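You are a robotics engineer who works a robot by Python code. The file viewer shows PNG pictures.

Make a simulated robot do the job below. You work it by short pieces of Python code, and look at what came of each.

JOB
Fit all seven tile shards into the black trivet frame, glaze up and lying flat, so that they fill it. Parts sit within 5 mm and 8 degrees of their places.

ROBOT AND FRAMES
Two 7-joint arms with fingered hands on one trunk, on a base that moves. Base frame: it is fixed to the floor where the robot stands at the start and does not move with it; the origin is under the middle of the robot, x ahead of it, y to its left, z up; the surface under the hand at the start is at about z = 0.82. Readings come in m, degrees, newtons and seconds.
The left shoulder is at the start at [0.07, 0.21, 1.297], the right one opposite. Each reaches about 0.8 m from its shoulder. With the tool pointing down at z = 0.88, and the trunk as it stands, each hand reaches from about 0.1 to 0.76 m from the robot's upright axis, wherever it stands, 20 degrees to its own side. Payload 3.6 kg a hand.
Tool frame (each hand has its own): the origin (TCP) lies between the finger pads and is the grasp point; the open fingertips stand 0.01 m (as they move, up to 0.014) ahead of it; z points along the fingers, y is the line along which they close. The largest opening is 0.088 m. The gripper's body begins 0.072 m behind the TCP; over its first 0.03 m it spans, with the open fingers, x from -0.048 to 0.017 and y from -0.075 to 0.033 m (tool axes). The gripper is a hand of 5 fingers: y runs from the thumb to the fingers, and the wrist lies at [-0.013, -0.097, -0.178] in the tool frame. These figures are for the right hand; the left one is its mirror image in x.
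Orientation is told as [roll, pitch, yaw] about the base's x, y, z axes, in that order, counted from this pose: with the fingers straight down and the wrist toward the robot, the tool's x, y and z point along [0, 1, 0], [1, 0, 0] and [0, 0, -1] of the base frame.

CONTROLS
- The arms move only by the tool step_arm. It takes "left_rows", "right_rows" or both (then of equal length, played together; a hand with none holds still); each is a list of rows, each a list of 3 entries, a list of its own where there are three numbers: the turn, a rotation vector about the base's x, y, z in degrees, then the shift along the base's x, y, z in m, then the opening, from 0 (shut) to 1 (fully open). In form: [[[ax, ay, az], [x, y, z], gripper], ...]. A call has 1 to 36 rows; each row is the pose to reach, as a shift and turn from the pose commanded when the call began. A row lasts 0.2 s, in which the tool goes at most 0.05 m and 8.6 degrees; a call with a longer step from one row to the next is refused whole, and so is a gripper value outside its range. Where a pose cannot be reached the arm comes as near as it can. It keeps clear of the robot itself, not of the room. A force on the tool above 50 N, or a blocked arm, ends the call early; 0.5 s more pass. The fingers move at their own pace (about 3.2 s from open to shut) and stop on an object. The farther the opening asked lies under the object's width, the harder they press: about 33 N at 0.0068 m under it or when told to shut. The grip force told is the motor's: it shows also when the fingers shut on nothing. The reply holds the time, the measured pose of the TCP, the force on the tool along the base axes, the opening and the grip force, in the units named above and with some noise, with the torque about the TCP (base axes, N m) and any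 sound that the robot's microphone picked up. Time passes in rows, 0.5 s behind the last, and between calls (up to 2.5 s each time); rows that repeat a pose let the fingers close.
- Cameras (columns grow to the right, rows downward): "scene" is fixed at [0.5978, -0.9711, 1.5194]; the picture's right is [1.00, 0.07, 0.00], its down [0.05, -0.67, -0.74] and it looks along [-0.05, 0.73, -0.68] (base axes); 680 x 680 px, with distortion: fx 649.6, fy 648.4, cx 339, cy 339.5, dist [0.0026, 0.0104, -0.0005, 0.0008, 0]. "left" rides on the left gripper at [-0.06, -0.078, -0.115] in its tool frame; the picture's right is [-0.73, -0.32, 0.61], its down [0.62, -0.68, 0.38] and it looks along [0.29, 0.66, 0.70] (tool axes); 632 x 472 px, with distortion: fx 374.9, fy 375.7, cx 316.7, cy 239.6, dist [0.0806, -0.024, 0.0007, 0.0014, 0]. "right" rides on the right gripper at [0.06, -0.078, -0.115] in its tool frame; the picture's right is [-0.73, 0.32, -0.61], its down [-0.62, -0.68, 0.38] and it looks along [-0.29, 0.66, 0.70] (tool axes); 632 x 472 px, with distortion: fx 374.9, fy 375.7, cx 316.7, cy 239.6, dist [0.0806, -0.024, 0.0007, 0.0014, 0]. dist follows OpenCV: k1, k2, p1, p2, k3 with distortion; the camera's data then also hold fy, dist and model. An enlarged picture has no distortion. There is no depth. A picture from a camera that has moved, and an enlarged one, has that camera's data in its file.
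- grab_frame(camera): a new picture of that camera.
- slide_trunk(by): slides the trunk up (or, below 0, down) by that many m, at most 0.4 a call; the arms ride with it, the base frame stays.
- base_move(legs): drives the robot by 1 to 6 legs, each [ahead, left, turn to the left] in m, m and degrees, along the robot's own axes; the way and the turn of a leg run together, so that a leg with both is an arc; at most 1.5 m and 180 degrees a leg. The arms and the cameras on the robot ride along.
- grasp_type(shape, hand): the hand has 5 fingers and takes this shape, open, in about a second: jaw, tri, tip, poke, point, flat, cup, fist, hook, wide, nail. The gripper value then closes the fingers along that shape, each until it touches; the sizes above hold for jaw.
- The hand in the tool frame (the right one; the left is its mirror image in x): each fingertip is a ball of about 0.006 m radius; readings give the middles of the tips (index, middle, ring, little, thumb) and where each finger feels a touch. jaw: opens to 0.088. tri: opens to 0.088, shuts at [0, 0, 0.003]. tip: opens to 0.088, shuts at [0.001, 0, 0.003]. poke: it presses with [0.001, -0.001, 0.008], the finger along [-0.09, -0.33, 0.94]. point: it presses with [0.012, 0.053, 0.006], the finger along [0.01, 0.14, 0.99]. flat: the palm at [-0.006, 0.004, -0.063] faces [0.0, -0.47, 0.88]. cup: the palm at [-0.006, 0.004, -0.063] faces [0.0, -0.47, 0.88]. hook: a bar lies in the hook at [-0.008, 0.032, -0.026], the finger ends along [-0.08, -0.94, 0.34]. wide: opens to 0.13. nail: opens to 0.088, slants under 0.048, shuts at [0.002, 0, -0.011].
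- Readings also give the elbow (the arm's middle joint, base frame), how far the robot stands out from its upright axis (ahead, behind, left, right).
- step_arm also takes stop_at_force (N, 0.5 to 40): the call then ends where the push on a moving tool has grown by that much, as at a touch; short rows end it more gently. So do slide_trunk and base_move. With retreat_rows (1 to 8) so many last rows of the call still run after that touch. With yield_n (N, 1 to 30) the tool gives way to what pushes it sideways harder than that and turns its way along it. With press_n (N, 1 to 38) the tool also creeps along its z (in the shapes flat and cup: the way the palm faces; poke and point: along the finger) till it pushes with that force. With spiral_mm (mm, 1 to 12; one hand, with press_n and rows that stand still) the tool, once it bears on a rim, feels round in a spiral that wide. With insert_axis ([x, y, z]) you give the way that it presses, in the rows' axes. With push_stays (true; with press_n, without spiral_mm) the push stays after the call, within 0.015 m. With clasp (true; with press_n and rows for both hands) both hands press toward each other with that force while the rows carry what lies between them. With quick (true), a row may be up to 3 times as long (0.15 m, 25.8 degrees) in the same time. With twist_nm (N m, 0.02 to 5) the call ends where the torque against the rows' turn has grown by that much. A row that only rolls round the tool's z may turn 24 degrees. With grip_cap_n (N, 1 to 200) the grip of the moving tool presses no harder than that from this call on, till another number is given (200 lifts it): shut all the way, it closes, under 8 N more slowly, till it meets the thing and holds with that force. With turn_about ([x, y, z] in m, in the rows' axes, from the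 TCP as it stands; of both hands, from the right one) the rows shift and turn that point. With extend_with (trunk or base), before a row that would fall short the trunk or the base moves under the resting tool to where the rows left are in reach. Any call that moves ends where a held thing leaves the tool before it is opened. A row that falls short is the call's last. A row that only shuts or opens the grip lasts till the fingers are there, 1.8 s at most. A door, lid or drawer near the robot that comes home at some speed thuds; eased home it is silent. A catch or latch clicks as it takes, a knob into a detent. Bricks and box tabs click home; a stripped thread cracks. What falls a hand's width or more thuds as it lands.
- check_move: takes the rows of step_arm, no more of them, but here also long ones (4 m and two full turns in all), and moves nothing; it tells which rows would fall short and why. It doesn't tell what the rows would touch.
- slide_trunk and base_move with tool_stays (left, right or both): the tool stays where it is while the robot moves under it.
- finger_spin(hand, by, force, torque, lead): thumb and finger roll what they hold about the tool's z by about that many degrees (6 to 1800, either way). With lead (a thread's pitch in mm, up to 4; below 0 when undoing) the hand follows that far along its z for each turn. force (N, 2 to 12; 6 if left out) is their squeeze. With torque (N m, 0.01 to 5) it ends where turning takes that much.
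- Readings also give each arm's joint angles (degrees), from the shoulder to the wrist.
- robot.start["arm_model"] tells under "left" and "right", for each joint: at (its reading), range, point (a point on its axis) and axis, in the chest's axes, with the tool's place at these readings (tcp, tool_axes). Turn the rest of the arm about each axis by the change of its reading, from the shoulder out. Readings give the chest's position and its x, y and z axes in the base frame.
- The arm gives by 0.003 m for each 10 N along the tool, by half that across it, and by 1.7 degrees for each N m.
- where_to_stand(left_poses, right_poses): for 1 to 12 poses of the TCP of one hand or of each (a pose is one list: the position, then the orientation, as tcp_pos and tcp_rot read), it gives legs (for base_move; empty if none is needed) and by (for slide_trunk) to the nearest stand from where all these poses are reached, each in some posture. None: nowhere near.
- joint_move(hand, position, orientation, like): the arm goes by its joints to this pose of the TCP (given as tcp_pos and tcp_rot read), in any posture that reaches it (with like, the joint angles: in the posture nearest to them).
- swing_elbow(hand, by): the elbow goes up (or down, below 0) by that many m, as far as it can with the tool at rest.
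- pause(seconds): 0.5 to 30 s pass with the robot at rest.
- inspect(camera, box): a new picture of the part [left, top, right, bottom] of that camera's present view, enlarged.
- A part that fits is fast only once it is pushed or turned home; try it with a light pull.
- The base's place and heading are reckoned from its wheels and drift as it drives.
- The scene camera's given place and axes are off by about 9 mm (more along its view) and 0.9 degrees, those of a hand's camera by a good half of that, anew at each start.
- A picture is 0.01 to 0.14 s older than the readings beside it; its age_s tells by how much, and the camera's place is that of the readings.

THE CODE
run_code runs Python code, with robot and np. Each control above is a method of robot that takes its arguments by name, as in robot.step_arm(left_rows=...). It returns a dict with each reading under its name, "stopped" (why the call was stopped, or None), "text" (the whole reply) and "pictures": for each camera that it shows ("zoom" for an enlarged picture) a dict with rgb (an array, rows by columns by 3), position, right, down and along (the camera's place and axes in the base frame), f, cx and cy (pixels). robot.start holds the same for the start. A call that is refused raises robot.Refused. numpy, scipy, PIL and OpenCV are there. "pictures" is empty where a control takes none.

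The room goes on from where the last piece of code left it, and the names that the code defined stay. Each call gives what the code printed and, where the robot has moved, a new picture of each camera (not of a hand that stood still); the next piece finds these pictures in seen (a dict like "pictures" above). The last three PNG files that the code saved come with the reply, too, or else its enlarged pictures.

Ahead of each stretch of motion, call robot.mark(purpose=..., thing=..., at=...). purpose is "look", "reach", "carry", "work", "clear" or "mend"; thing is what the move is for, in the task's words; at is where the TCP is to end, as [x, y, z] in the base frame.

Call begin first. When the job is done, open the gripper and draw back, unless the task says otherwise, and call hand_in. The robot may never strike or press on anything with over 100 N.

Request:
begin()

```text
The code runs in /workdir/runs/start0.
time: 0.0
left_tcp_pos: [0.5709, -0.0421, 1.1627]
left_tcp_rot: [0.1, 0.0, 0.0]
left_contact_force: [0.0, -0.6, 0.5]
left_wrist_torque: [0.01, 0.0, 0.05]
left_grip_width: 0.0873
left_grip_force: 0.0
left_shape: jaw
left_fingertips: [[-0.0053, 0.0491, 0.0014], [0.0088, 0.0495, 0.0028], [0.0233, 0.0501, 0.0006], [0.036, 0.0481, -0.0154], [-0.0004, -0.0505, 0.0006]]
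left_joint angles: [98.8, 12.5, -92.9, 88.8, 62.3, -80.9, 79.3]
left_elbow: [0.3719, 0.2477, 1.3398]
right_tcp_pos: [0.3516, -0.4474, 1.1432]
right_tcp_rot: [0.0, 0.0, -0.1]
right_contact_force: [-0.2, -0.5, -0.4]
right_wrist_torque: [-0.01, 0.03, 0.02]
right_grip_width: 0.0877
right_grip_force: 0.0
right_shape: jaw
right_fingertips: [[0.0053, 0.0483, 0.0018], [-0.0086, 0.0495, 0.0035], [-0.0231, 0.0493, 0.0], [-0.0352, 0.048, -0.0165], [-0.0004, -0.051, 0.0004]]
right_joint angles: [6.4, 145.7, -47.8, 129.4, 27.0, 6.6, 96.9]
right_elbow: [0.0597, -0.4018, 1.5399]
trunk travel left (down, up): [-0.833, 0.107]
robot x, y, heading: [0.0029, 0.001, -0.1]
stands out: [0.635, 0.267, 0.305, 0.502]
chest position: [0.0032, -0.0009, 1.2973]
chest axes: [[1.0, 0.0, -0.0023], [0.0, 1.0, 0.0014], [0.0023, -0.0014, 1.0]]
at 0 s; pictures: scene, right, left
```

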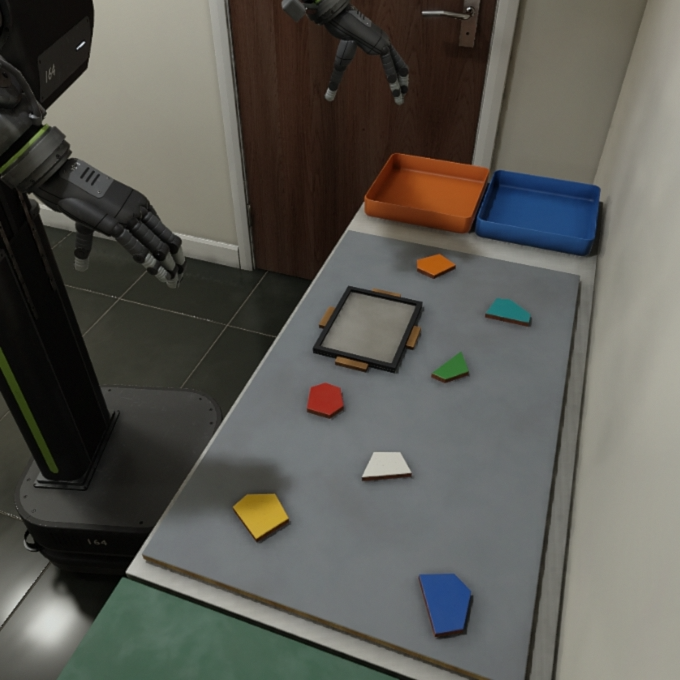

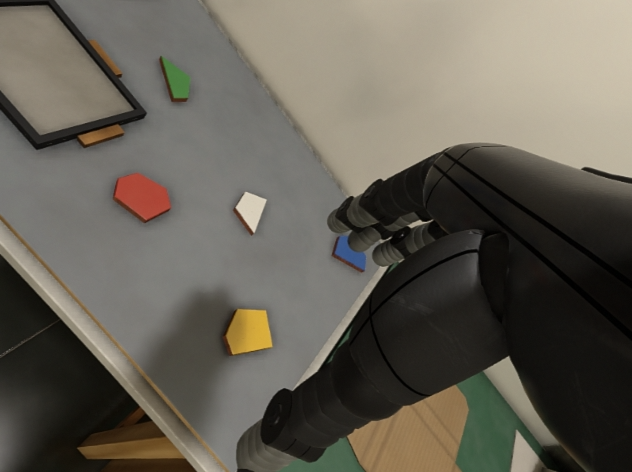

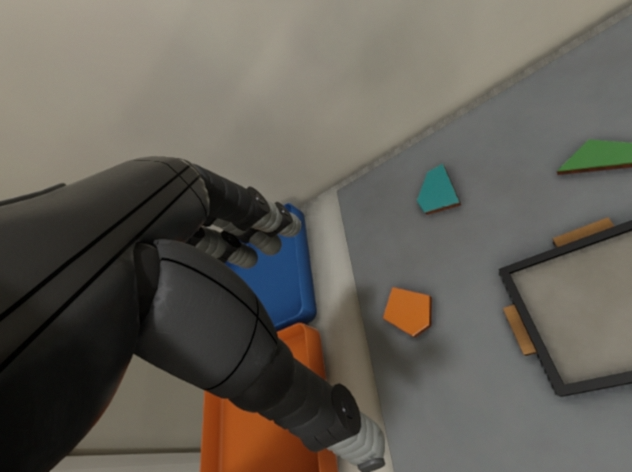

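```python
import pickle, cv2
from PIL import Image
S=robot.start
print(S.keys())
for k,p in S['pictures'].items():
    print(k,{a:(b if a!='rgb' else b.shape) for a,b in p.items()})
print(S['arm_model'])
z=robot.inspect(camera='scene',box=[295,265,445,385])
print(z.keys()); 
for k,p in z['pictures'].items():
    print(k,{a:(b if a!='rgb' else b.shape) for a,b in p.items()})
print(z['text'])
```

```text
dict_keys(['stopped', 'text', 'time', 'left_tcp_pos', 'left_tcp_rot', 'left_contact_force', 'left_wrist_torque', 'left_grip_width', 'left_grip_force', 'left_shape', 'left_fingertips', 'left_joint angles', 'left_elbow', 'right_tcp_pos', 'right_tcp_rot', 'right_contact_force', 'right_wrist_torque', 'right_grip_width', 'right_grip_force', 'right_shape', 'right_fingertips', 'right_joint angles', 'right_elbow', 'trunk travel left (down, up)', 'robot x, y, heading', 'stands out', 'chest position', 'chest axes', 'pictures', 'arm_model'])
scene {'position': array([ 0.5978, -0.9711,  1.5194]), 'right': array([0.9974, 0.0717, 0.    ]), 'down': array([ 0.0485, -0.6745, -0.7366]), 'along': array([-0.0528,  0.7348, -0.6763]), 'f': 649.6, 'cx': 339.0, 'cy': 339.5, 'fy': 648.4, 'dist': array([ 0.0026,  0.0104, -0.0005,  0.0008,  0.    ]), 'model': 'radial', 'age_s': 0.072, 'rgb': (680, 680, 3)}
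right {'position': array([ 0.274 , -0.3876,  1.259 ]), 'right': array([ 0.3233, -0.727 ,  0.6058]), 'down': array([-0.6818, -0.6229, -0.3837]), 'along': array([ 0.6563, -0.289 , -0.697 ]), 'f': 374.9, 'cx': 316.7, 'cy': 239.6, 'fy': 375.7, 'dist': array([ 0.0806, -0.024 ,  0.0007,  0.0014,  0.    ]), 'model': 'radial', 'age_s': 0.025, 'rgb': (472, 632, 3)}
left {'position': array([ 0.4931, -0.1023,  1.2779]), 'right': array([-0.3241, -0.7252, -0.6075]), 'down': array([-0.6827,  0.6238, -0.3806]), 'along': array([ 0.655 ,  0.2914, -0.6973]), 'f': 374.9, 'cx': 316.7, 'cy': 239.6, 'fy': 375.7, 'dist': array([ 0.0806, -0.024 ,  0.0007,  0.0014,  0.    ]), 'model': 'radial', 'age_s': 0.052, 'rgb': (472, 632, 3)}
{'left': {'at': [98.78, 12.49, -92.95, 88.79, 62.27, -80.95, 79.3], 'range': [[-66.0, 170.0], [-23.0, 147.0], [-147.0, 147.0], [2.0, 144.0], [-164.0, 164.0], [-81.0, 81.0], [-172.0, 172.0]], 'point': [[0.067, 0.1442, 0.0001], [0.067, 0.2121, 0.0], [0.1558, 0.232, 0.0139], [0.3693, 0.2501, 0.0458], [0.4198, 0.1666, 0.049], [0.4676, -0.0256, 0.0465], [0.5009, -0.0256, 0.0027]], 'axis': [[0.0, -1.0, 0.0014], [-0.1548, 0.0014, 0.9879], [-0.9646, -0.2165, -0.1509], [0.1436, 0.0488, -0.9884], [-0.2416, 0.9703, 0.0128], [-0.7826, -0.187, -0.5938], [-0.6046, 0.0011, 0.7965]], 'slides': [False, False, False, False, False, False, False], 'tcp': [0.5652, -0.0384, -0.131], 'tool_axes': [[-0.0005, 1.0, -0.0017], [1.0, 0.0005, 0.0035], [0.0035, -0.0017, -1.0]]}, 'right': {'at': [6.38, 145.66, -47.77, 129.42, 27.03, 6.59, 96.89], 'range': [[-66.0, 170.0], [-23.0, 147.0], [-147.0, 147.0], [2.0, 144.0], [-164.0, 164.0], [-81.0, 81.0], [-172.0, 172.0]], 'point': [[0.067, -0.1406, 0.0005], [0.067, -0.2085, 0.0006], [0.0584, -0.2603, 0.0762], [0.0591, -0.399, 0.2427], [0.1272, -0.4337, 0.182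], [0.2484, -0.4565, 0.027], [0.2817, -0.4566, -0.0168]], 'axis': [[0.0, -1.0, 0.0014], [-0.9935, -0.0002, -0.1134], [-0.0937, -0.5629, 0.8212], [0.6927, 0.5556, 0.4598], [0.6119, -0.1153, -0.7825], [0.7905, 0.1207, 0.6004], [0.605, -0.0015, -0.7962]], 'slides': [False, False, False, False, False, False, False], 'tcp': [0.346, -0.4443, -0.1504], 'tool_axes': [[0.0002, 1.0, -0.0017], [1.0, -0.0002, 0.004], [0.004, -0.0017, -1.0]]}}
dict_keys(['stopped', 'text', '4.53 times; it has an f, cx and cy of its own', 'pictures'])
zoom {'position': array([ 0.5978, -0.9711,  1.5194]), 'right': array([0.9974, 0.0717, 0.    ]), 'down': array([ 0.0485, -0.6745, -0.7366]), 'along': array([-0.0528,  0.7348, -0.6763]), 'f': 2944.9, 'cx': 199.6, 'cy': 405.7, 'age_s': 0.072, 'rgb': (680, 680, 3)}
4.53 times; it has an f, cx and cy of its own
at 0 s; pictures: 002_zoom.png
```

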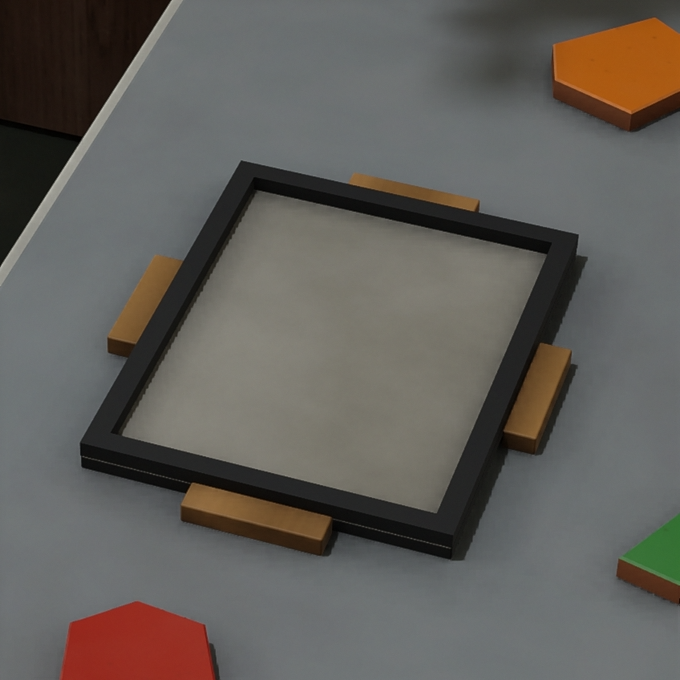

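```python
Z={}
Z['frame']=z['pictures']['zoom']
cen={'orange':(436,265),'teal':(508,311),'green':(451,367),'red':(325,400),'white':(387,465),'yellow':(261,516),'blue':(445,604)}
for k,(u,v) in cen.items():
    Z[k]=robot.inspect(camera='scene',box=[u-50,v-50,u+50,v+50])['pictures']['zoom']
def tile(ims,n,name,size=None):
    h,w=ims[0].shape[:2]
    rows=(len(ims)+n-1)//n
    A=np.zeros((rows*h,n*w,3),np.uint8)
    for i,im in enumerate(ims): A[(i//n)*h:(i//n)*h+im.shape[0],(i%n)*w:(i%n)*w+im.shape[1]]=im
    Image.fromarray(A).save(name)
tile([Z[k]['rgb'] for k in ['orange','teal','green','red']],2,'a.png')
tile([Z[k]['rgb'] for k in ['white','yellow','blue']],2,'b.png')
```

```text
at 0 s; pictures: a.png, b.png
```

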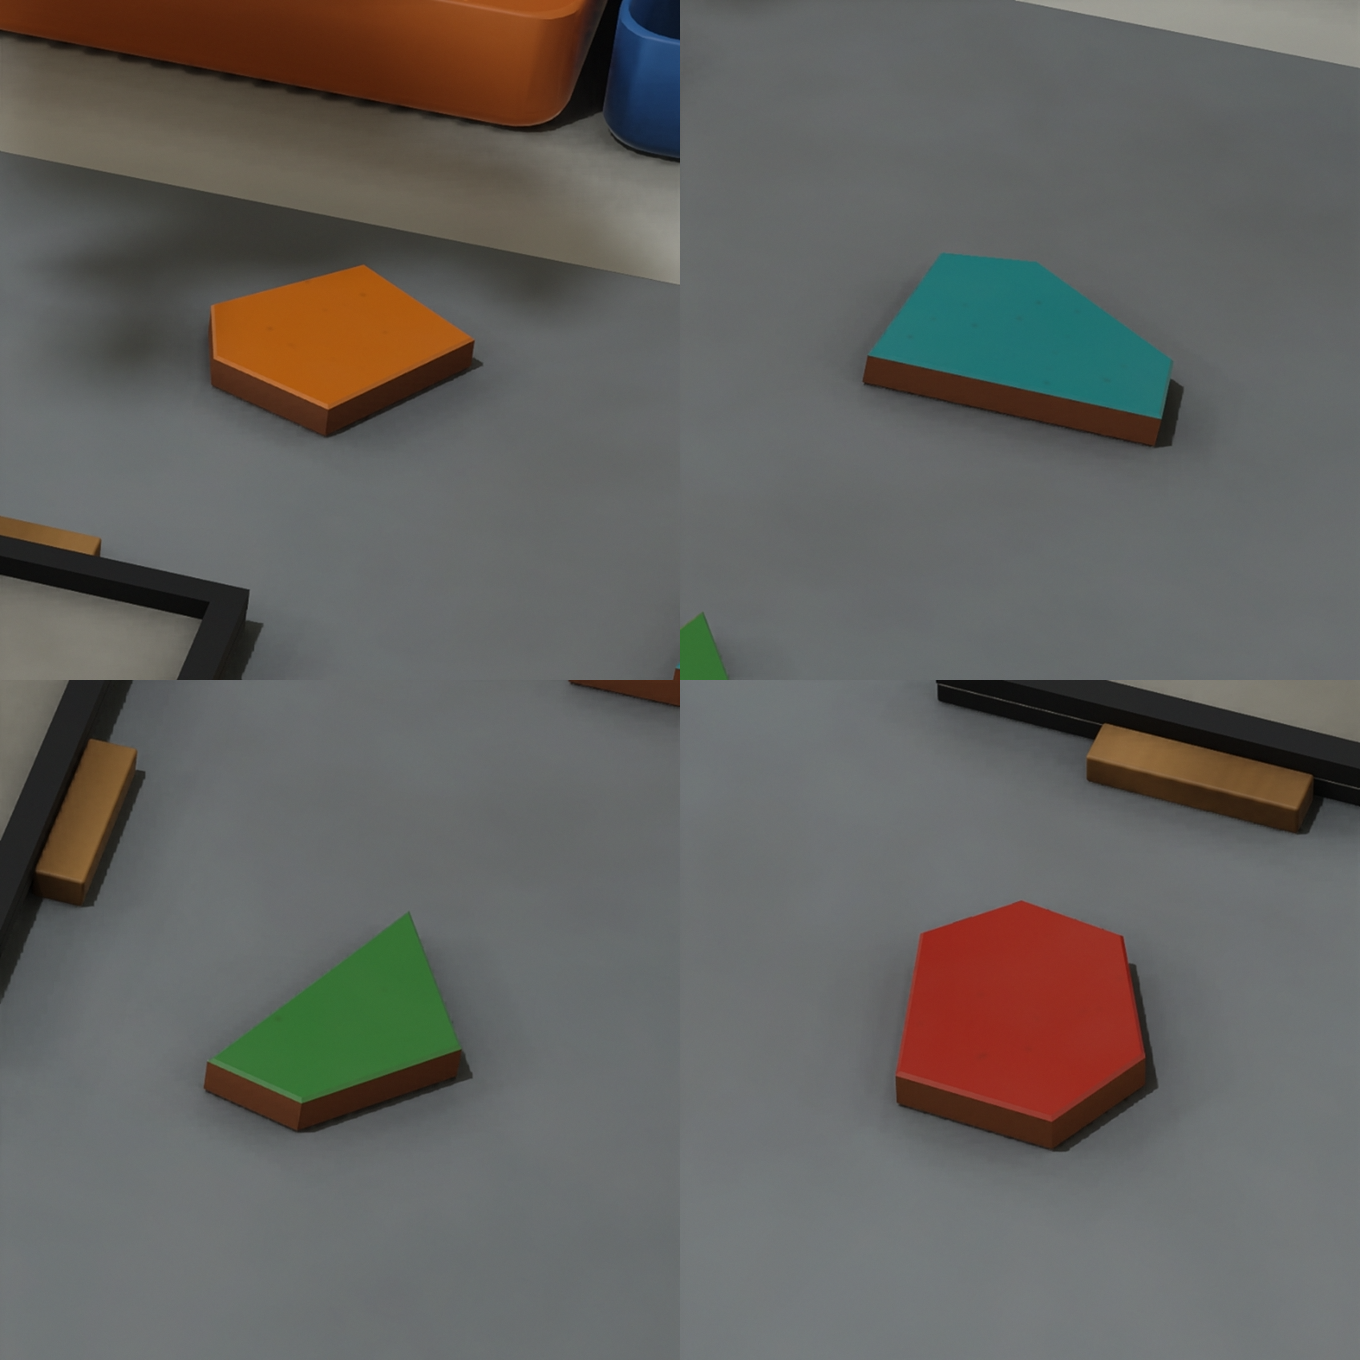

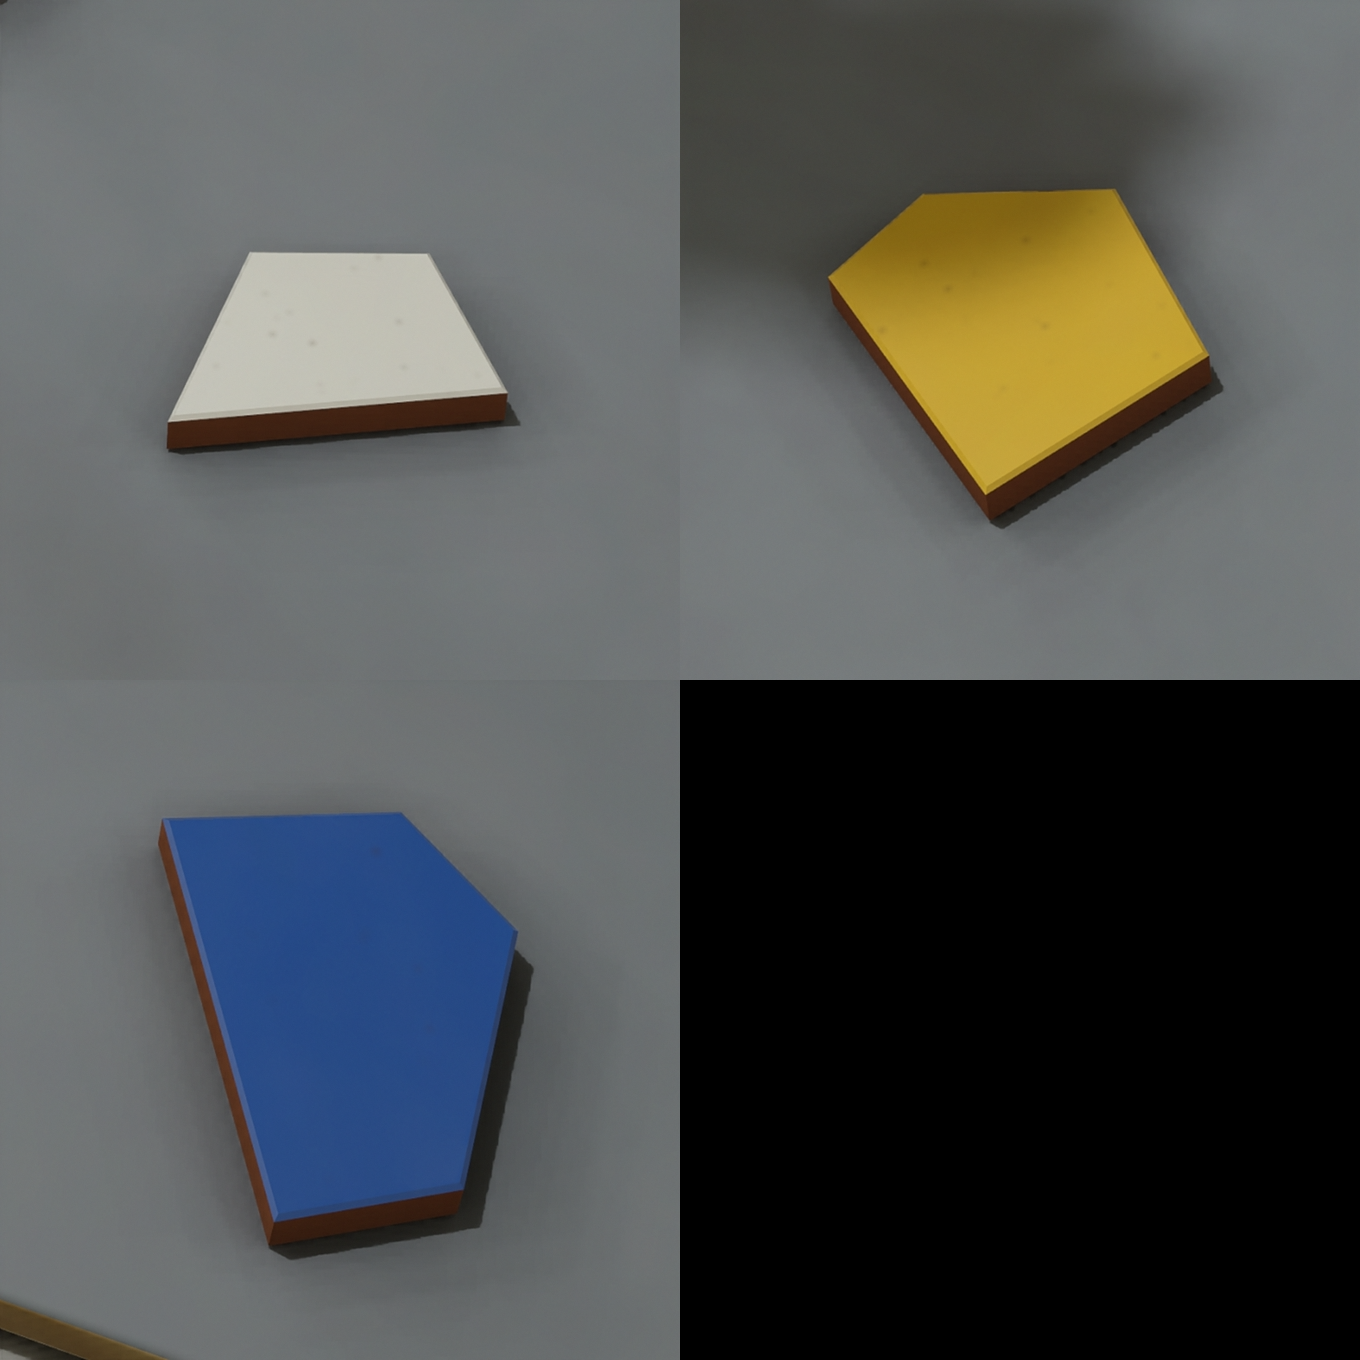

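```python
ZR={};ZL={}
for k,(u,v) in {'green':(176,79),'red':(142,197),'white':(250,212),'yellow':(248,331),'blue':(350,252)}.items():
    ZR[k]=robot.inspect(camera='right',box=[u-53,v-40,u+53,v+40])['pictures']['zoom']
ZR['frame']=robot.inspect(camera='right',box=[0,0,212,160])['pictures']['zoom']
for k,(u,v) in {'green':(579,156),'teal':(438,189),'orange':(408,311)}.items():
    ZL[k]=robot.inspect(camera='left',box=[u-53,v-40,u+53,v+40])['pictures']['zoom']
ZL['frame']=robot.inspect(camera='left',box=[380,210,632,400])['pictures']['zoom']
print([ (k,p['rgb'].shape) for k,p in ZR.items()],[ (k,p['rgb'].shape) for k,p in ZL.items()])
def tile(ims,n,name,size=None):
    h=max(i.shape[0] for i in ims);w=max(i.shape[1] for i in ims)
    rows=(len(ims)+n-1)//n
    A=np.zeros((rows*h,n*w,3),np.uint8)
    for i,im in enumerate(ims): A[(i//n)*h:(i//n)*h+im.shape[0],(i%n)*w:(i%n)*w+im.shape[1]]=im
    Image.fromarray(A).save(name)
tile([p['rgb'] for p in ZR.values()],2,'a.png')
tile([p['rgb'] for p in ZL.values()],2,'b.png')
```

```text
[('green', (472, 632, 3)), ('red', (472, 632, 3)), ('white', (472, 632, 3)), ('yellow', (472, 632, 3)), ('blue', (472, 632, 3)), ('frame', (472, 632, 3))] [('green', (472, 632, 3)), ('teal', (472, 632, 3)), ('orange', (472, 632, 3)), ('frame', (472, 632, 3))]
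at 0 s; pictures: a.png, b.png
```

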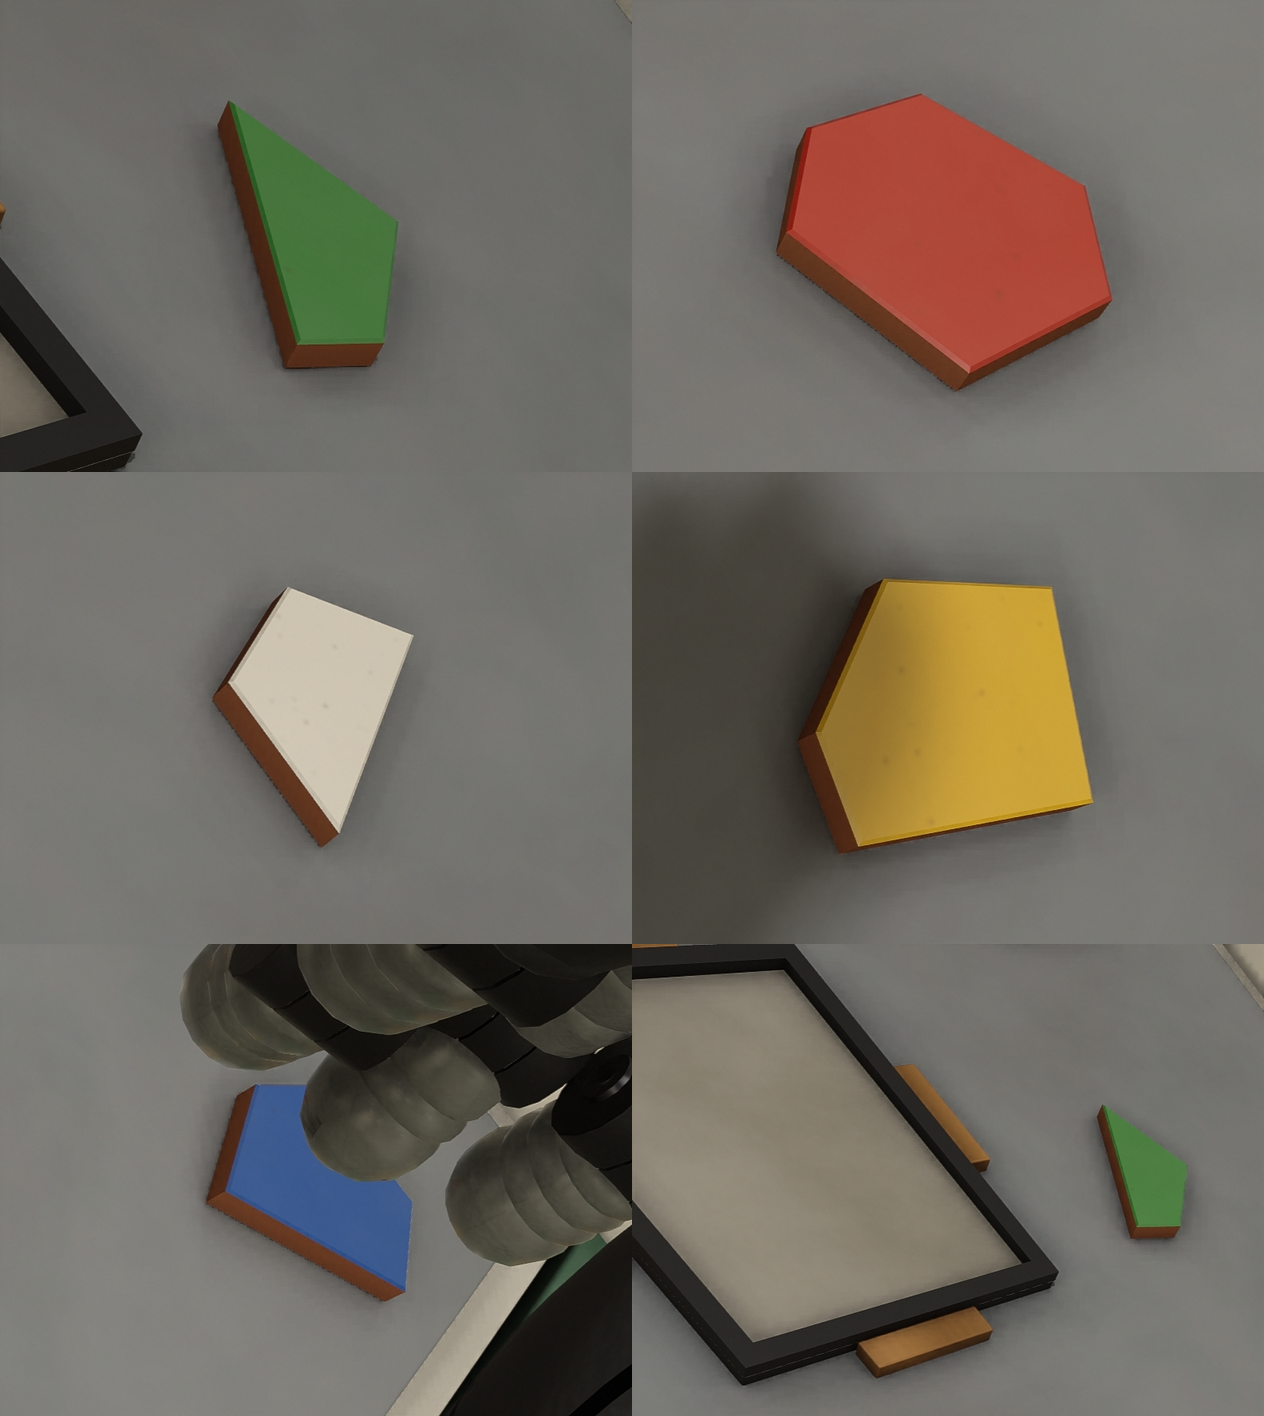

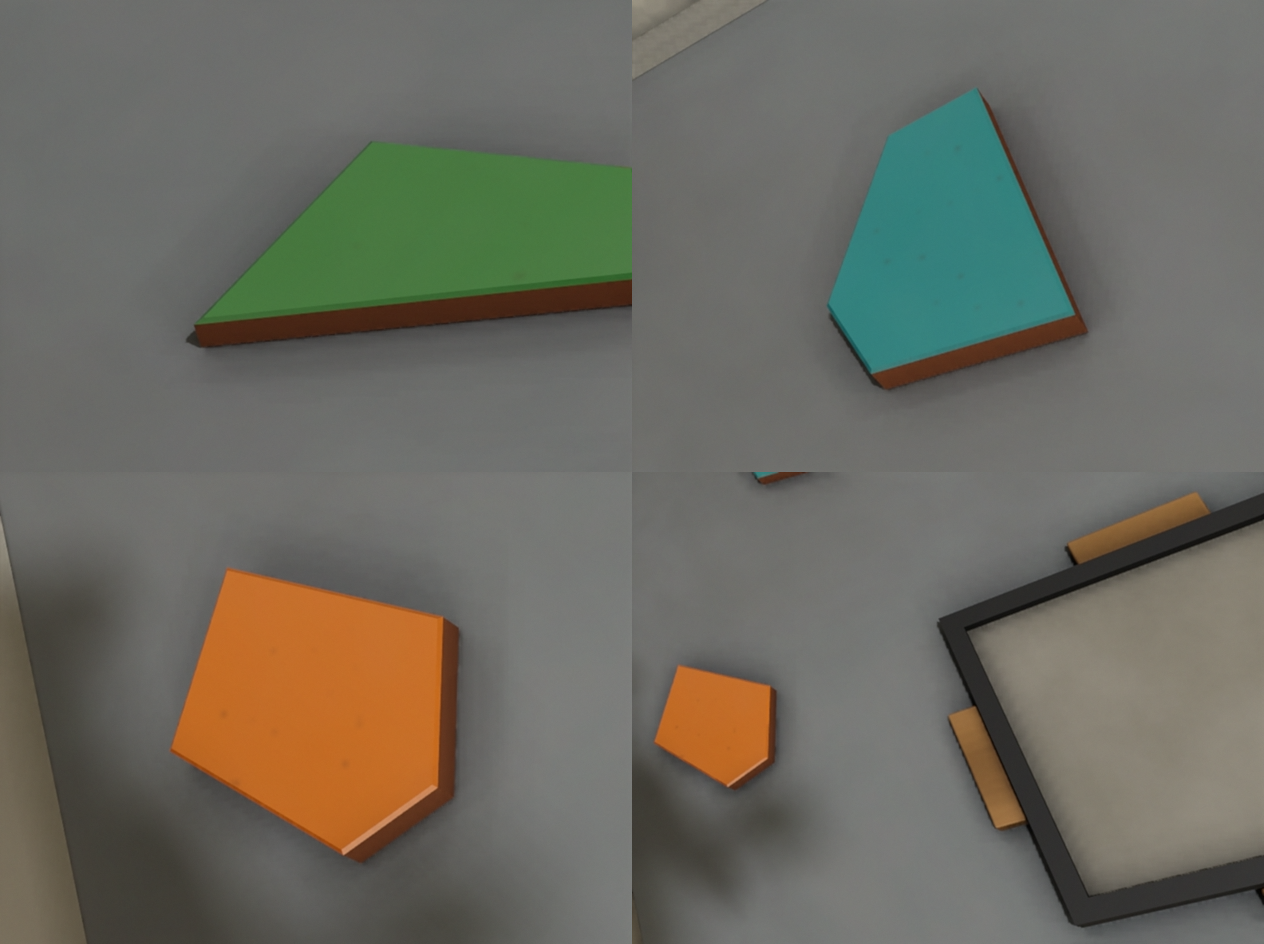

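```python
from scipy import ndimage as ndi
from scipy.optimize import least_squares
from scipy.spatial.transform import Rotation as Rot
def samp(im,P):
    return np.stack([ndi.map_coordinates(im[...,c].astype(float),[P[...,1],P[...,0]],order=1,mode='nearest') for c in range(3)],-1)
def refine_edge(im,a,b,w=4,chroma=True,lo=.15,hi=.85):
    a=np.array(a,float);b=np.array(b,float);d=(b-a);L=np.linalg.norm(d);d/=L;n=np.array([d[1],-d[0]])
    ts=np.linspace(lo,hi,30);ss=np.arange(-w,w+.01,.25)
    P=a+ts[:,None,None]*L*d+ss[None,:,None]*n
    V=samp(im,P)
    V=ndi.gaussian_filter1d(V,2,axis=1)
    G=np.linalg.norm(np.gradient(V,axis=1),axis=-1)
    pts=[]
    for i in range(len(ts)):
        j=G[i].argmax(); j0=max(j-4,0);j1=min(j+5,len(ss))
        g=G[i,j0:j1]**2; s=(g*ss[j0:j1]).sum()/g.sum(); pts.append((ts[i],s))
    pts=np.array(pts)
    r=least_squares(lambda x:x[0]+x[1]*pts[:,0]-pts[:,1],[np.median(pts[:,1]),0],loss='soft_l1',f_scale=.2).x
    return a+n*r[0], b+n*(r[0]+r[1])
def isect(l1,l2):
    p,q=l1;r,s=l2
    t=np.linalg.solve(np.array([q-p,r-s]).T,r-p);return p+t[0]*(q-p)
def refine(im,C,w=3):
    n=len(C);Ls=[refine_edge(im,C[i],C[(i+1)%n],w) for i in range(n)]
    return np.array([isect(Ls[i-1],Ls[i]) for i in range(n)])
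# counter-clockwise seen from above
CS={'orange':[(211,305),(213,359),(329,409),(474,341),(364,264)],
'teal':[(261,253),(187,355),(481,419),(493,361),(357,262)],
'green':[(409,231),(207,382),(302,423),(462,369)],
'red':[(341,220),(241,254),(216,395),(373,441),(465,377),(443,256)],
'white':[(249,252),(168,422),(507,393),(430,254)],
'yellow':[(242,194),(148,277),(306,494),(529,355),(436,189)],
'blue':[(162,139),(275,541),(464,510),(518,251),(402,132)]}
CR={'green':[(229,100),(297,344),(384,343),(398,222)],
'red':[(290,94),(175,128),(155,231),(337,373),(480,299),(453,186)],
'white':[(228,211),(339,362),(413,163),(288,115)],
'yellow':[(184,262),(226,375),(461,330),(420,115),(252,107)]}
CL={'teal':[(197,306),(242,374),(442,315),(346,88),(256,136)],
'orange':[(344,383),(438,317),(443,145),(227,96),(171,277)]}
CL['teal']=[(242,374),(442,315),(346,88),(256,136),(197,306)]
for D,ZZ in ((CS,Z),(CR,ZR),(CL,ZL)):
    for k in D:
        r=refine(ZZ[k]['rgb'],D[k]);print(k,np.round(r-np.array(D[k]),1).tolist());D[k]=r
def camR(p): return np.array([p['right'],p['down'],p['along']]).T
def ortho(R):
    u,s,v=np.linalg.svd(R);return u@v
def rays(p,uv):
    uv=np.atleast_2d(np.array(uv,float))
    if 'dist' in p:
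        K=np.array([[p['f'],0,p['cx']],[0,p['fy'],p['cy']],[0,0,1]])
        xy=cv2.undistortPoints(uv[:,None,:],K,np.array(p['dist']))[:,0]
    else: xy=(uv-[p['cx'],p['cy']])/p['f']
    return np.c_[xy,np.ones(len(xy))]
def onplane(p,uv,zz):
    d=rays(p,uv)@ortho(camR(p)).T;o=np.array(p['position']);return o+d*((zz-o[2])/d[:,2])[:,None]
def tri(obs):
    A=np.zeros((3,3));b=np.zeros(3)
    for p,uv in obs:
        d=(rays(p,uv)@ortho(camR(p)).T)[0];d/=np.linalg.norm(d);M=np.eye(3)-np.outer(d,d);A+=M;b+=M@p['position']
    X=np.linalg.solve(A,b)
    e=[]
    for p,uv in obs:
        d=(rays(p,uv)@ortho(camR(p)).T)[0];d/=np.linalg.norm(d);e.append(np.linalg.norm(np.cross(X-p['position'],d)))
    return X,e
np.set_printoptions(precision=4,suppress=True,linewidth=170)
for k in CR:
    for i in range(len(CR[k])): print(k,i,*map(np.array,tri([(Z[k],CS[k][i]),(ZR[k],CR[k][i])])))
for k in CL:
    for i in range(len(CL[k])): print(k,i,*map(np.array,tri([(Z[k],CS[k][i]),(ZL[k],CL[k][i])])))
print({a:b for a,b in ZR['red'].items() if a!='rgb'})
```

```text
orange [[-0.5, -0.2], [0.0, -0.7], [-1.2, 0.3], [0.6, -1.5], [-0.9, 0.2]]
teal [[-0.2, -0.7], [0.3, -0.1], [0.3, -0.2], [0.3, -0.3], [-0.9, -0.6]]
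green [[-0.1, 0.0], [0.9, -0.6], [-0.9, 0.0], [-0.9, -0.4]]
red [[0.5, 0.2], [-1.1, -0.9], [-1.2, 0.2], [-1.6, 0.3], [0.1, -0.1], [-0.0, -0.0]]
white [[-0.2, 0.0], [-1.0, -0.3], [0.6, -0.4], [-1.0, -0.8]]
yellow [[0.8, -0.8], [-0.6, -0.3], [-0.9, 0.6], [-0.2, -0.0], [-0.9, -0.2]]
blue [[-0.3, -1.1], [-1.6, 1.0], [-0.6, -0.8], [-0.1, 0.2], [-1.3, -0.2]]
green [[-1.2, -0.8], [-0.6, 0.3], [-0.3, -0.3], [0.1, -0.6]]
red [[-2.2, -1.1], [-0.9, -0.5], [-1.4, 0.4], [-0.3, -0.0], [-0.1, 0.3], [-0.3, -0.1]]
white [[-0.4, -1.4], [-0.3, -0.7], [0.3, 0.0], [-1.1, -0.7]]
yellow [[-0.9, -2.2], [-0.2, -0.7], [-0.4, 0.4], [-1.2, -0.8], [-1.2, -0.6]]
teal [[0.2, -1.3], [1.1, -0.7], [-1.6, -1.3], [0.2, -1.0], [-2.6, 1.0]]
orange [[-1.1, 0.0], [-0.7, -1.6], [-0.3, -0.9], [0.3, -0.9], [-1.3, 1.8]]
green 0 [ 0.7381 -0.2259  0.8342] [0.01 0.01]
green 1 [ 0.6912 -0.278   0.8337] [0.0094 0.0094]
green 2 [ 0.7109 -0.2898  0.8342] [0.0094 0.0094]
green 3 [ 0.7466 -0.2704  0.8347] [0.0098 0.0098]
red 0 [ 0.5396 -0.3241  0.8526] [0.0125 0.0125]
red 1 [ 0.5207 -0.317   0.8398] [0.0181 0.0181]
red 2 [ 0.5174 -0.3245  0.8051] [0.0211 0.0211]
red 3 [ 0.5391 -0.3537  0.8003] [0.001 0.001]
red 4 [ 0.5579 -0.365   0.8322] [0.0037 0.0037]
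red 5 [ 0.5551 -0.3501  0.8568] [0.0004 0.0004]
white 0 [ 0.6103 -0.4338  0.8339] [0.0078 0.0078]
white 1 [ 0.5962 -0.4757  0.8343] [0.0072 0.0072]
white 2 [ 0.66   -0.4641  0.8351] [0.0078 0.0078]
white 3 [ 0.6452 -0.4316  0.8344] [0.008 0.008]
yellow 0 [ 0.4543 -0.5132  0.8319] [0.0053 0.0053]
yellow 1 [ 0.4401 -0.5324  0.8321] [0.0049 0.0049]
yellow 2 [ 0.4759 -0.5743  0.8338] [0.0049 0.0049]
yellow 3 [ 0.5112 -0.5435  0.8338] [0.0057 0.0057]
yellow 4 [ 0.4895 -0.5095  0.8325] [0.0057 0.0057]
teal 0 [ 0.8111 -0.0841  0.8246] [0.0092 0.0092]
teal 1 [ 0.7891 -0.1263  0.8245] [0.0092 0.0092]
teal 2 [ 0.8575 -0.1453  0.8257] [0.0097 0.0097]
teal 3 [ 0.8636 -0.1228  0.8257] [0.0098 0.0098]
teal 4 [ 0.835  -0.0852  0.8246] [0.0096 0.0096]
orange 0 [0.678  0.0238 0.8189] [0.0083 0.0083]
orange 1 [ 0.6783 -0.0016  0.8195] [0.0083 0.0083]
orange 2 [ 0.7081 -0.0232  0.8208] [0.0086 0.0086]
orange 3 [0.7488 0.0119 0.8212] [0.0091 0.0091]
orange 4 [0.7205 0.0463 0.8199] [0.0089 0.0089]
{'position': array([ 0.274 , -0.3876,  1.259 ]), 'right': array([ 0.3233, -0.727 ,  0.6058]), 'down': array([-0.6818, -0.6229, -0.3837]), 'along': array([ 0.6563, -0.289 , -0.697 ]), 'f': 2242.7, 'cx': 1342.1, 'cy': 487.9, 'age_s': 0.025}
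at 0 s; pictures: none, as the robot has not moved
```

```python
CR['red']=np.roll(CR['red'],-1,0)
Z['frame']=robot.inspect(camera='scene',box=[308,270,428,390])['pictures']['zoom']
def gam(im,g=.5): return (255*(im/255.)**g).astype(np.uint8)
Image.fromarray(gam(Z['frame']['rgb'])).resize((1360,1360),Image.BICUBIC).save('a.png')
Image.fromarray(gam(ZR['frame']['rgb'])).resize((1264,944),Image.BICUBIC).save('b.png')
Image.fromarray(gam(ZL['frame']['rgb'])).resize((1264,944),Image.BICUBIC).save('c.png')
```

```text
at 0 s; pictures: a.png, b.png, c.png
```

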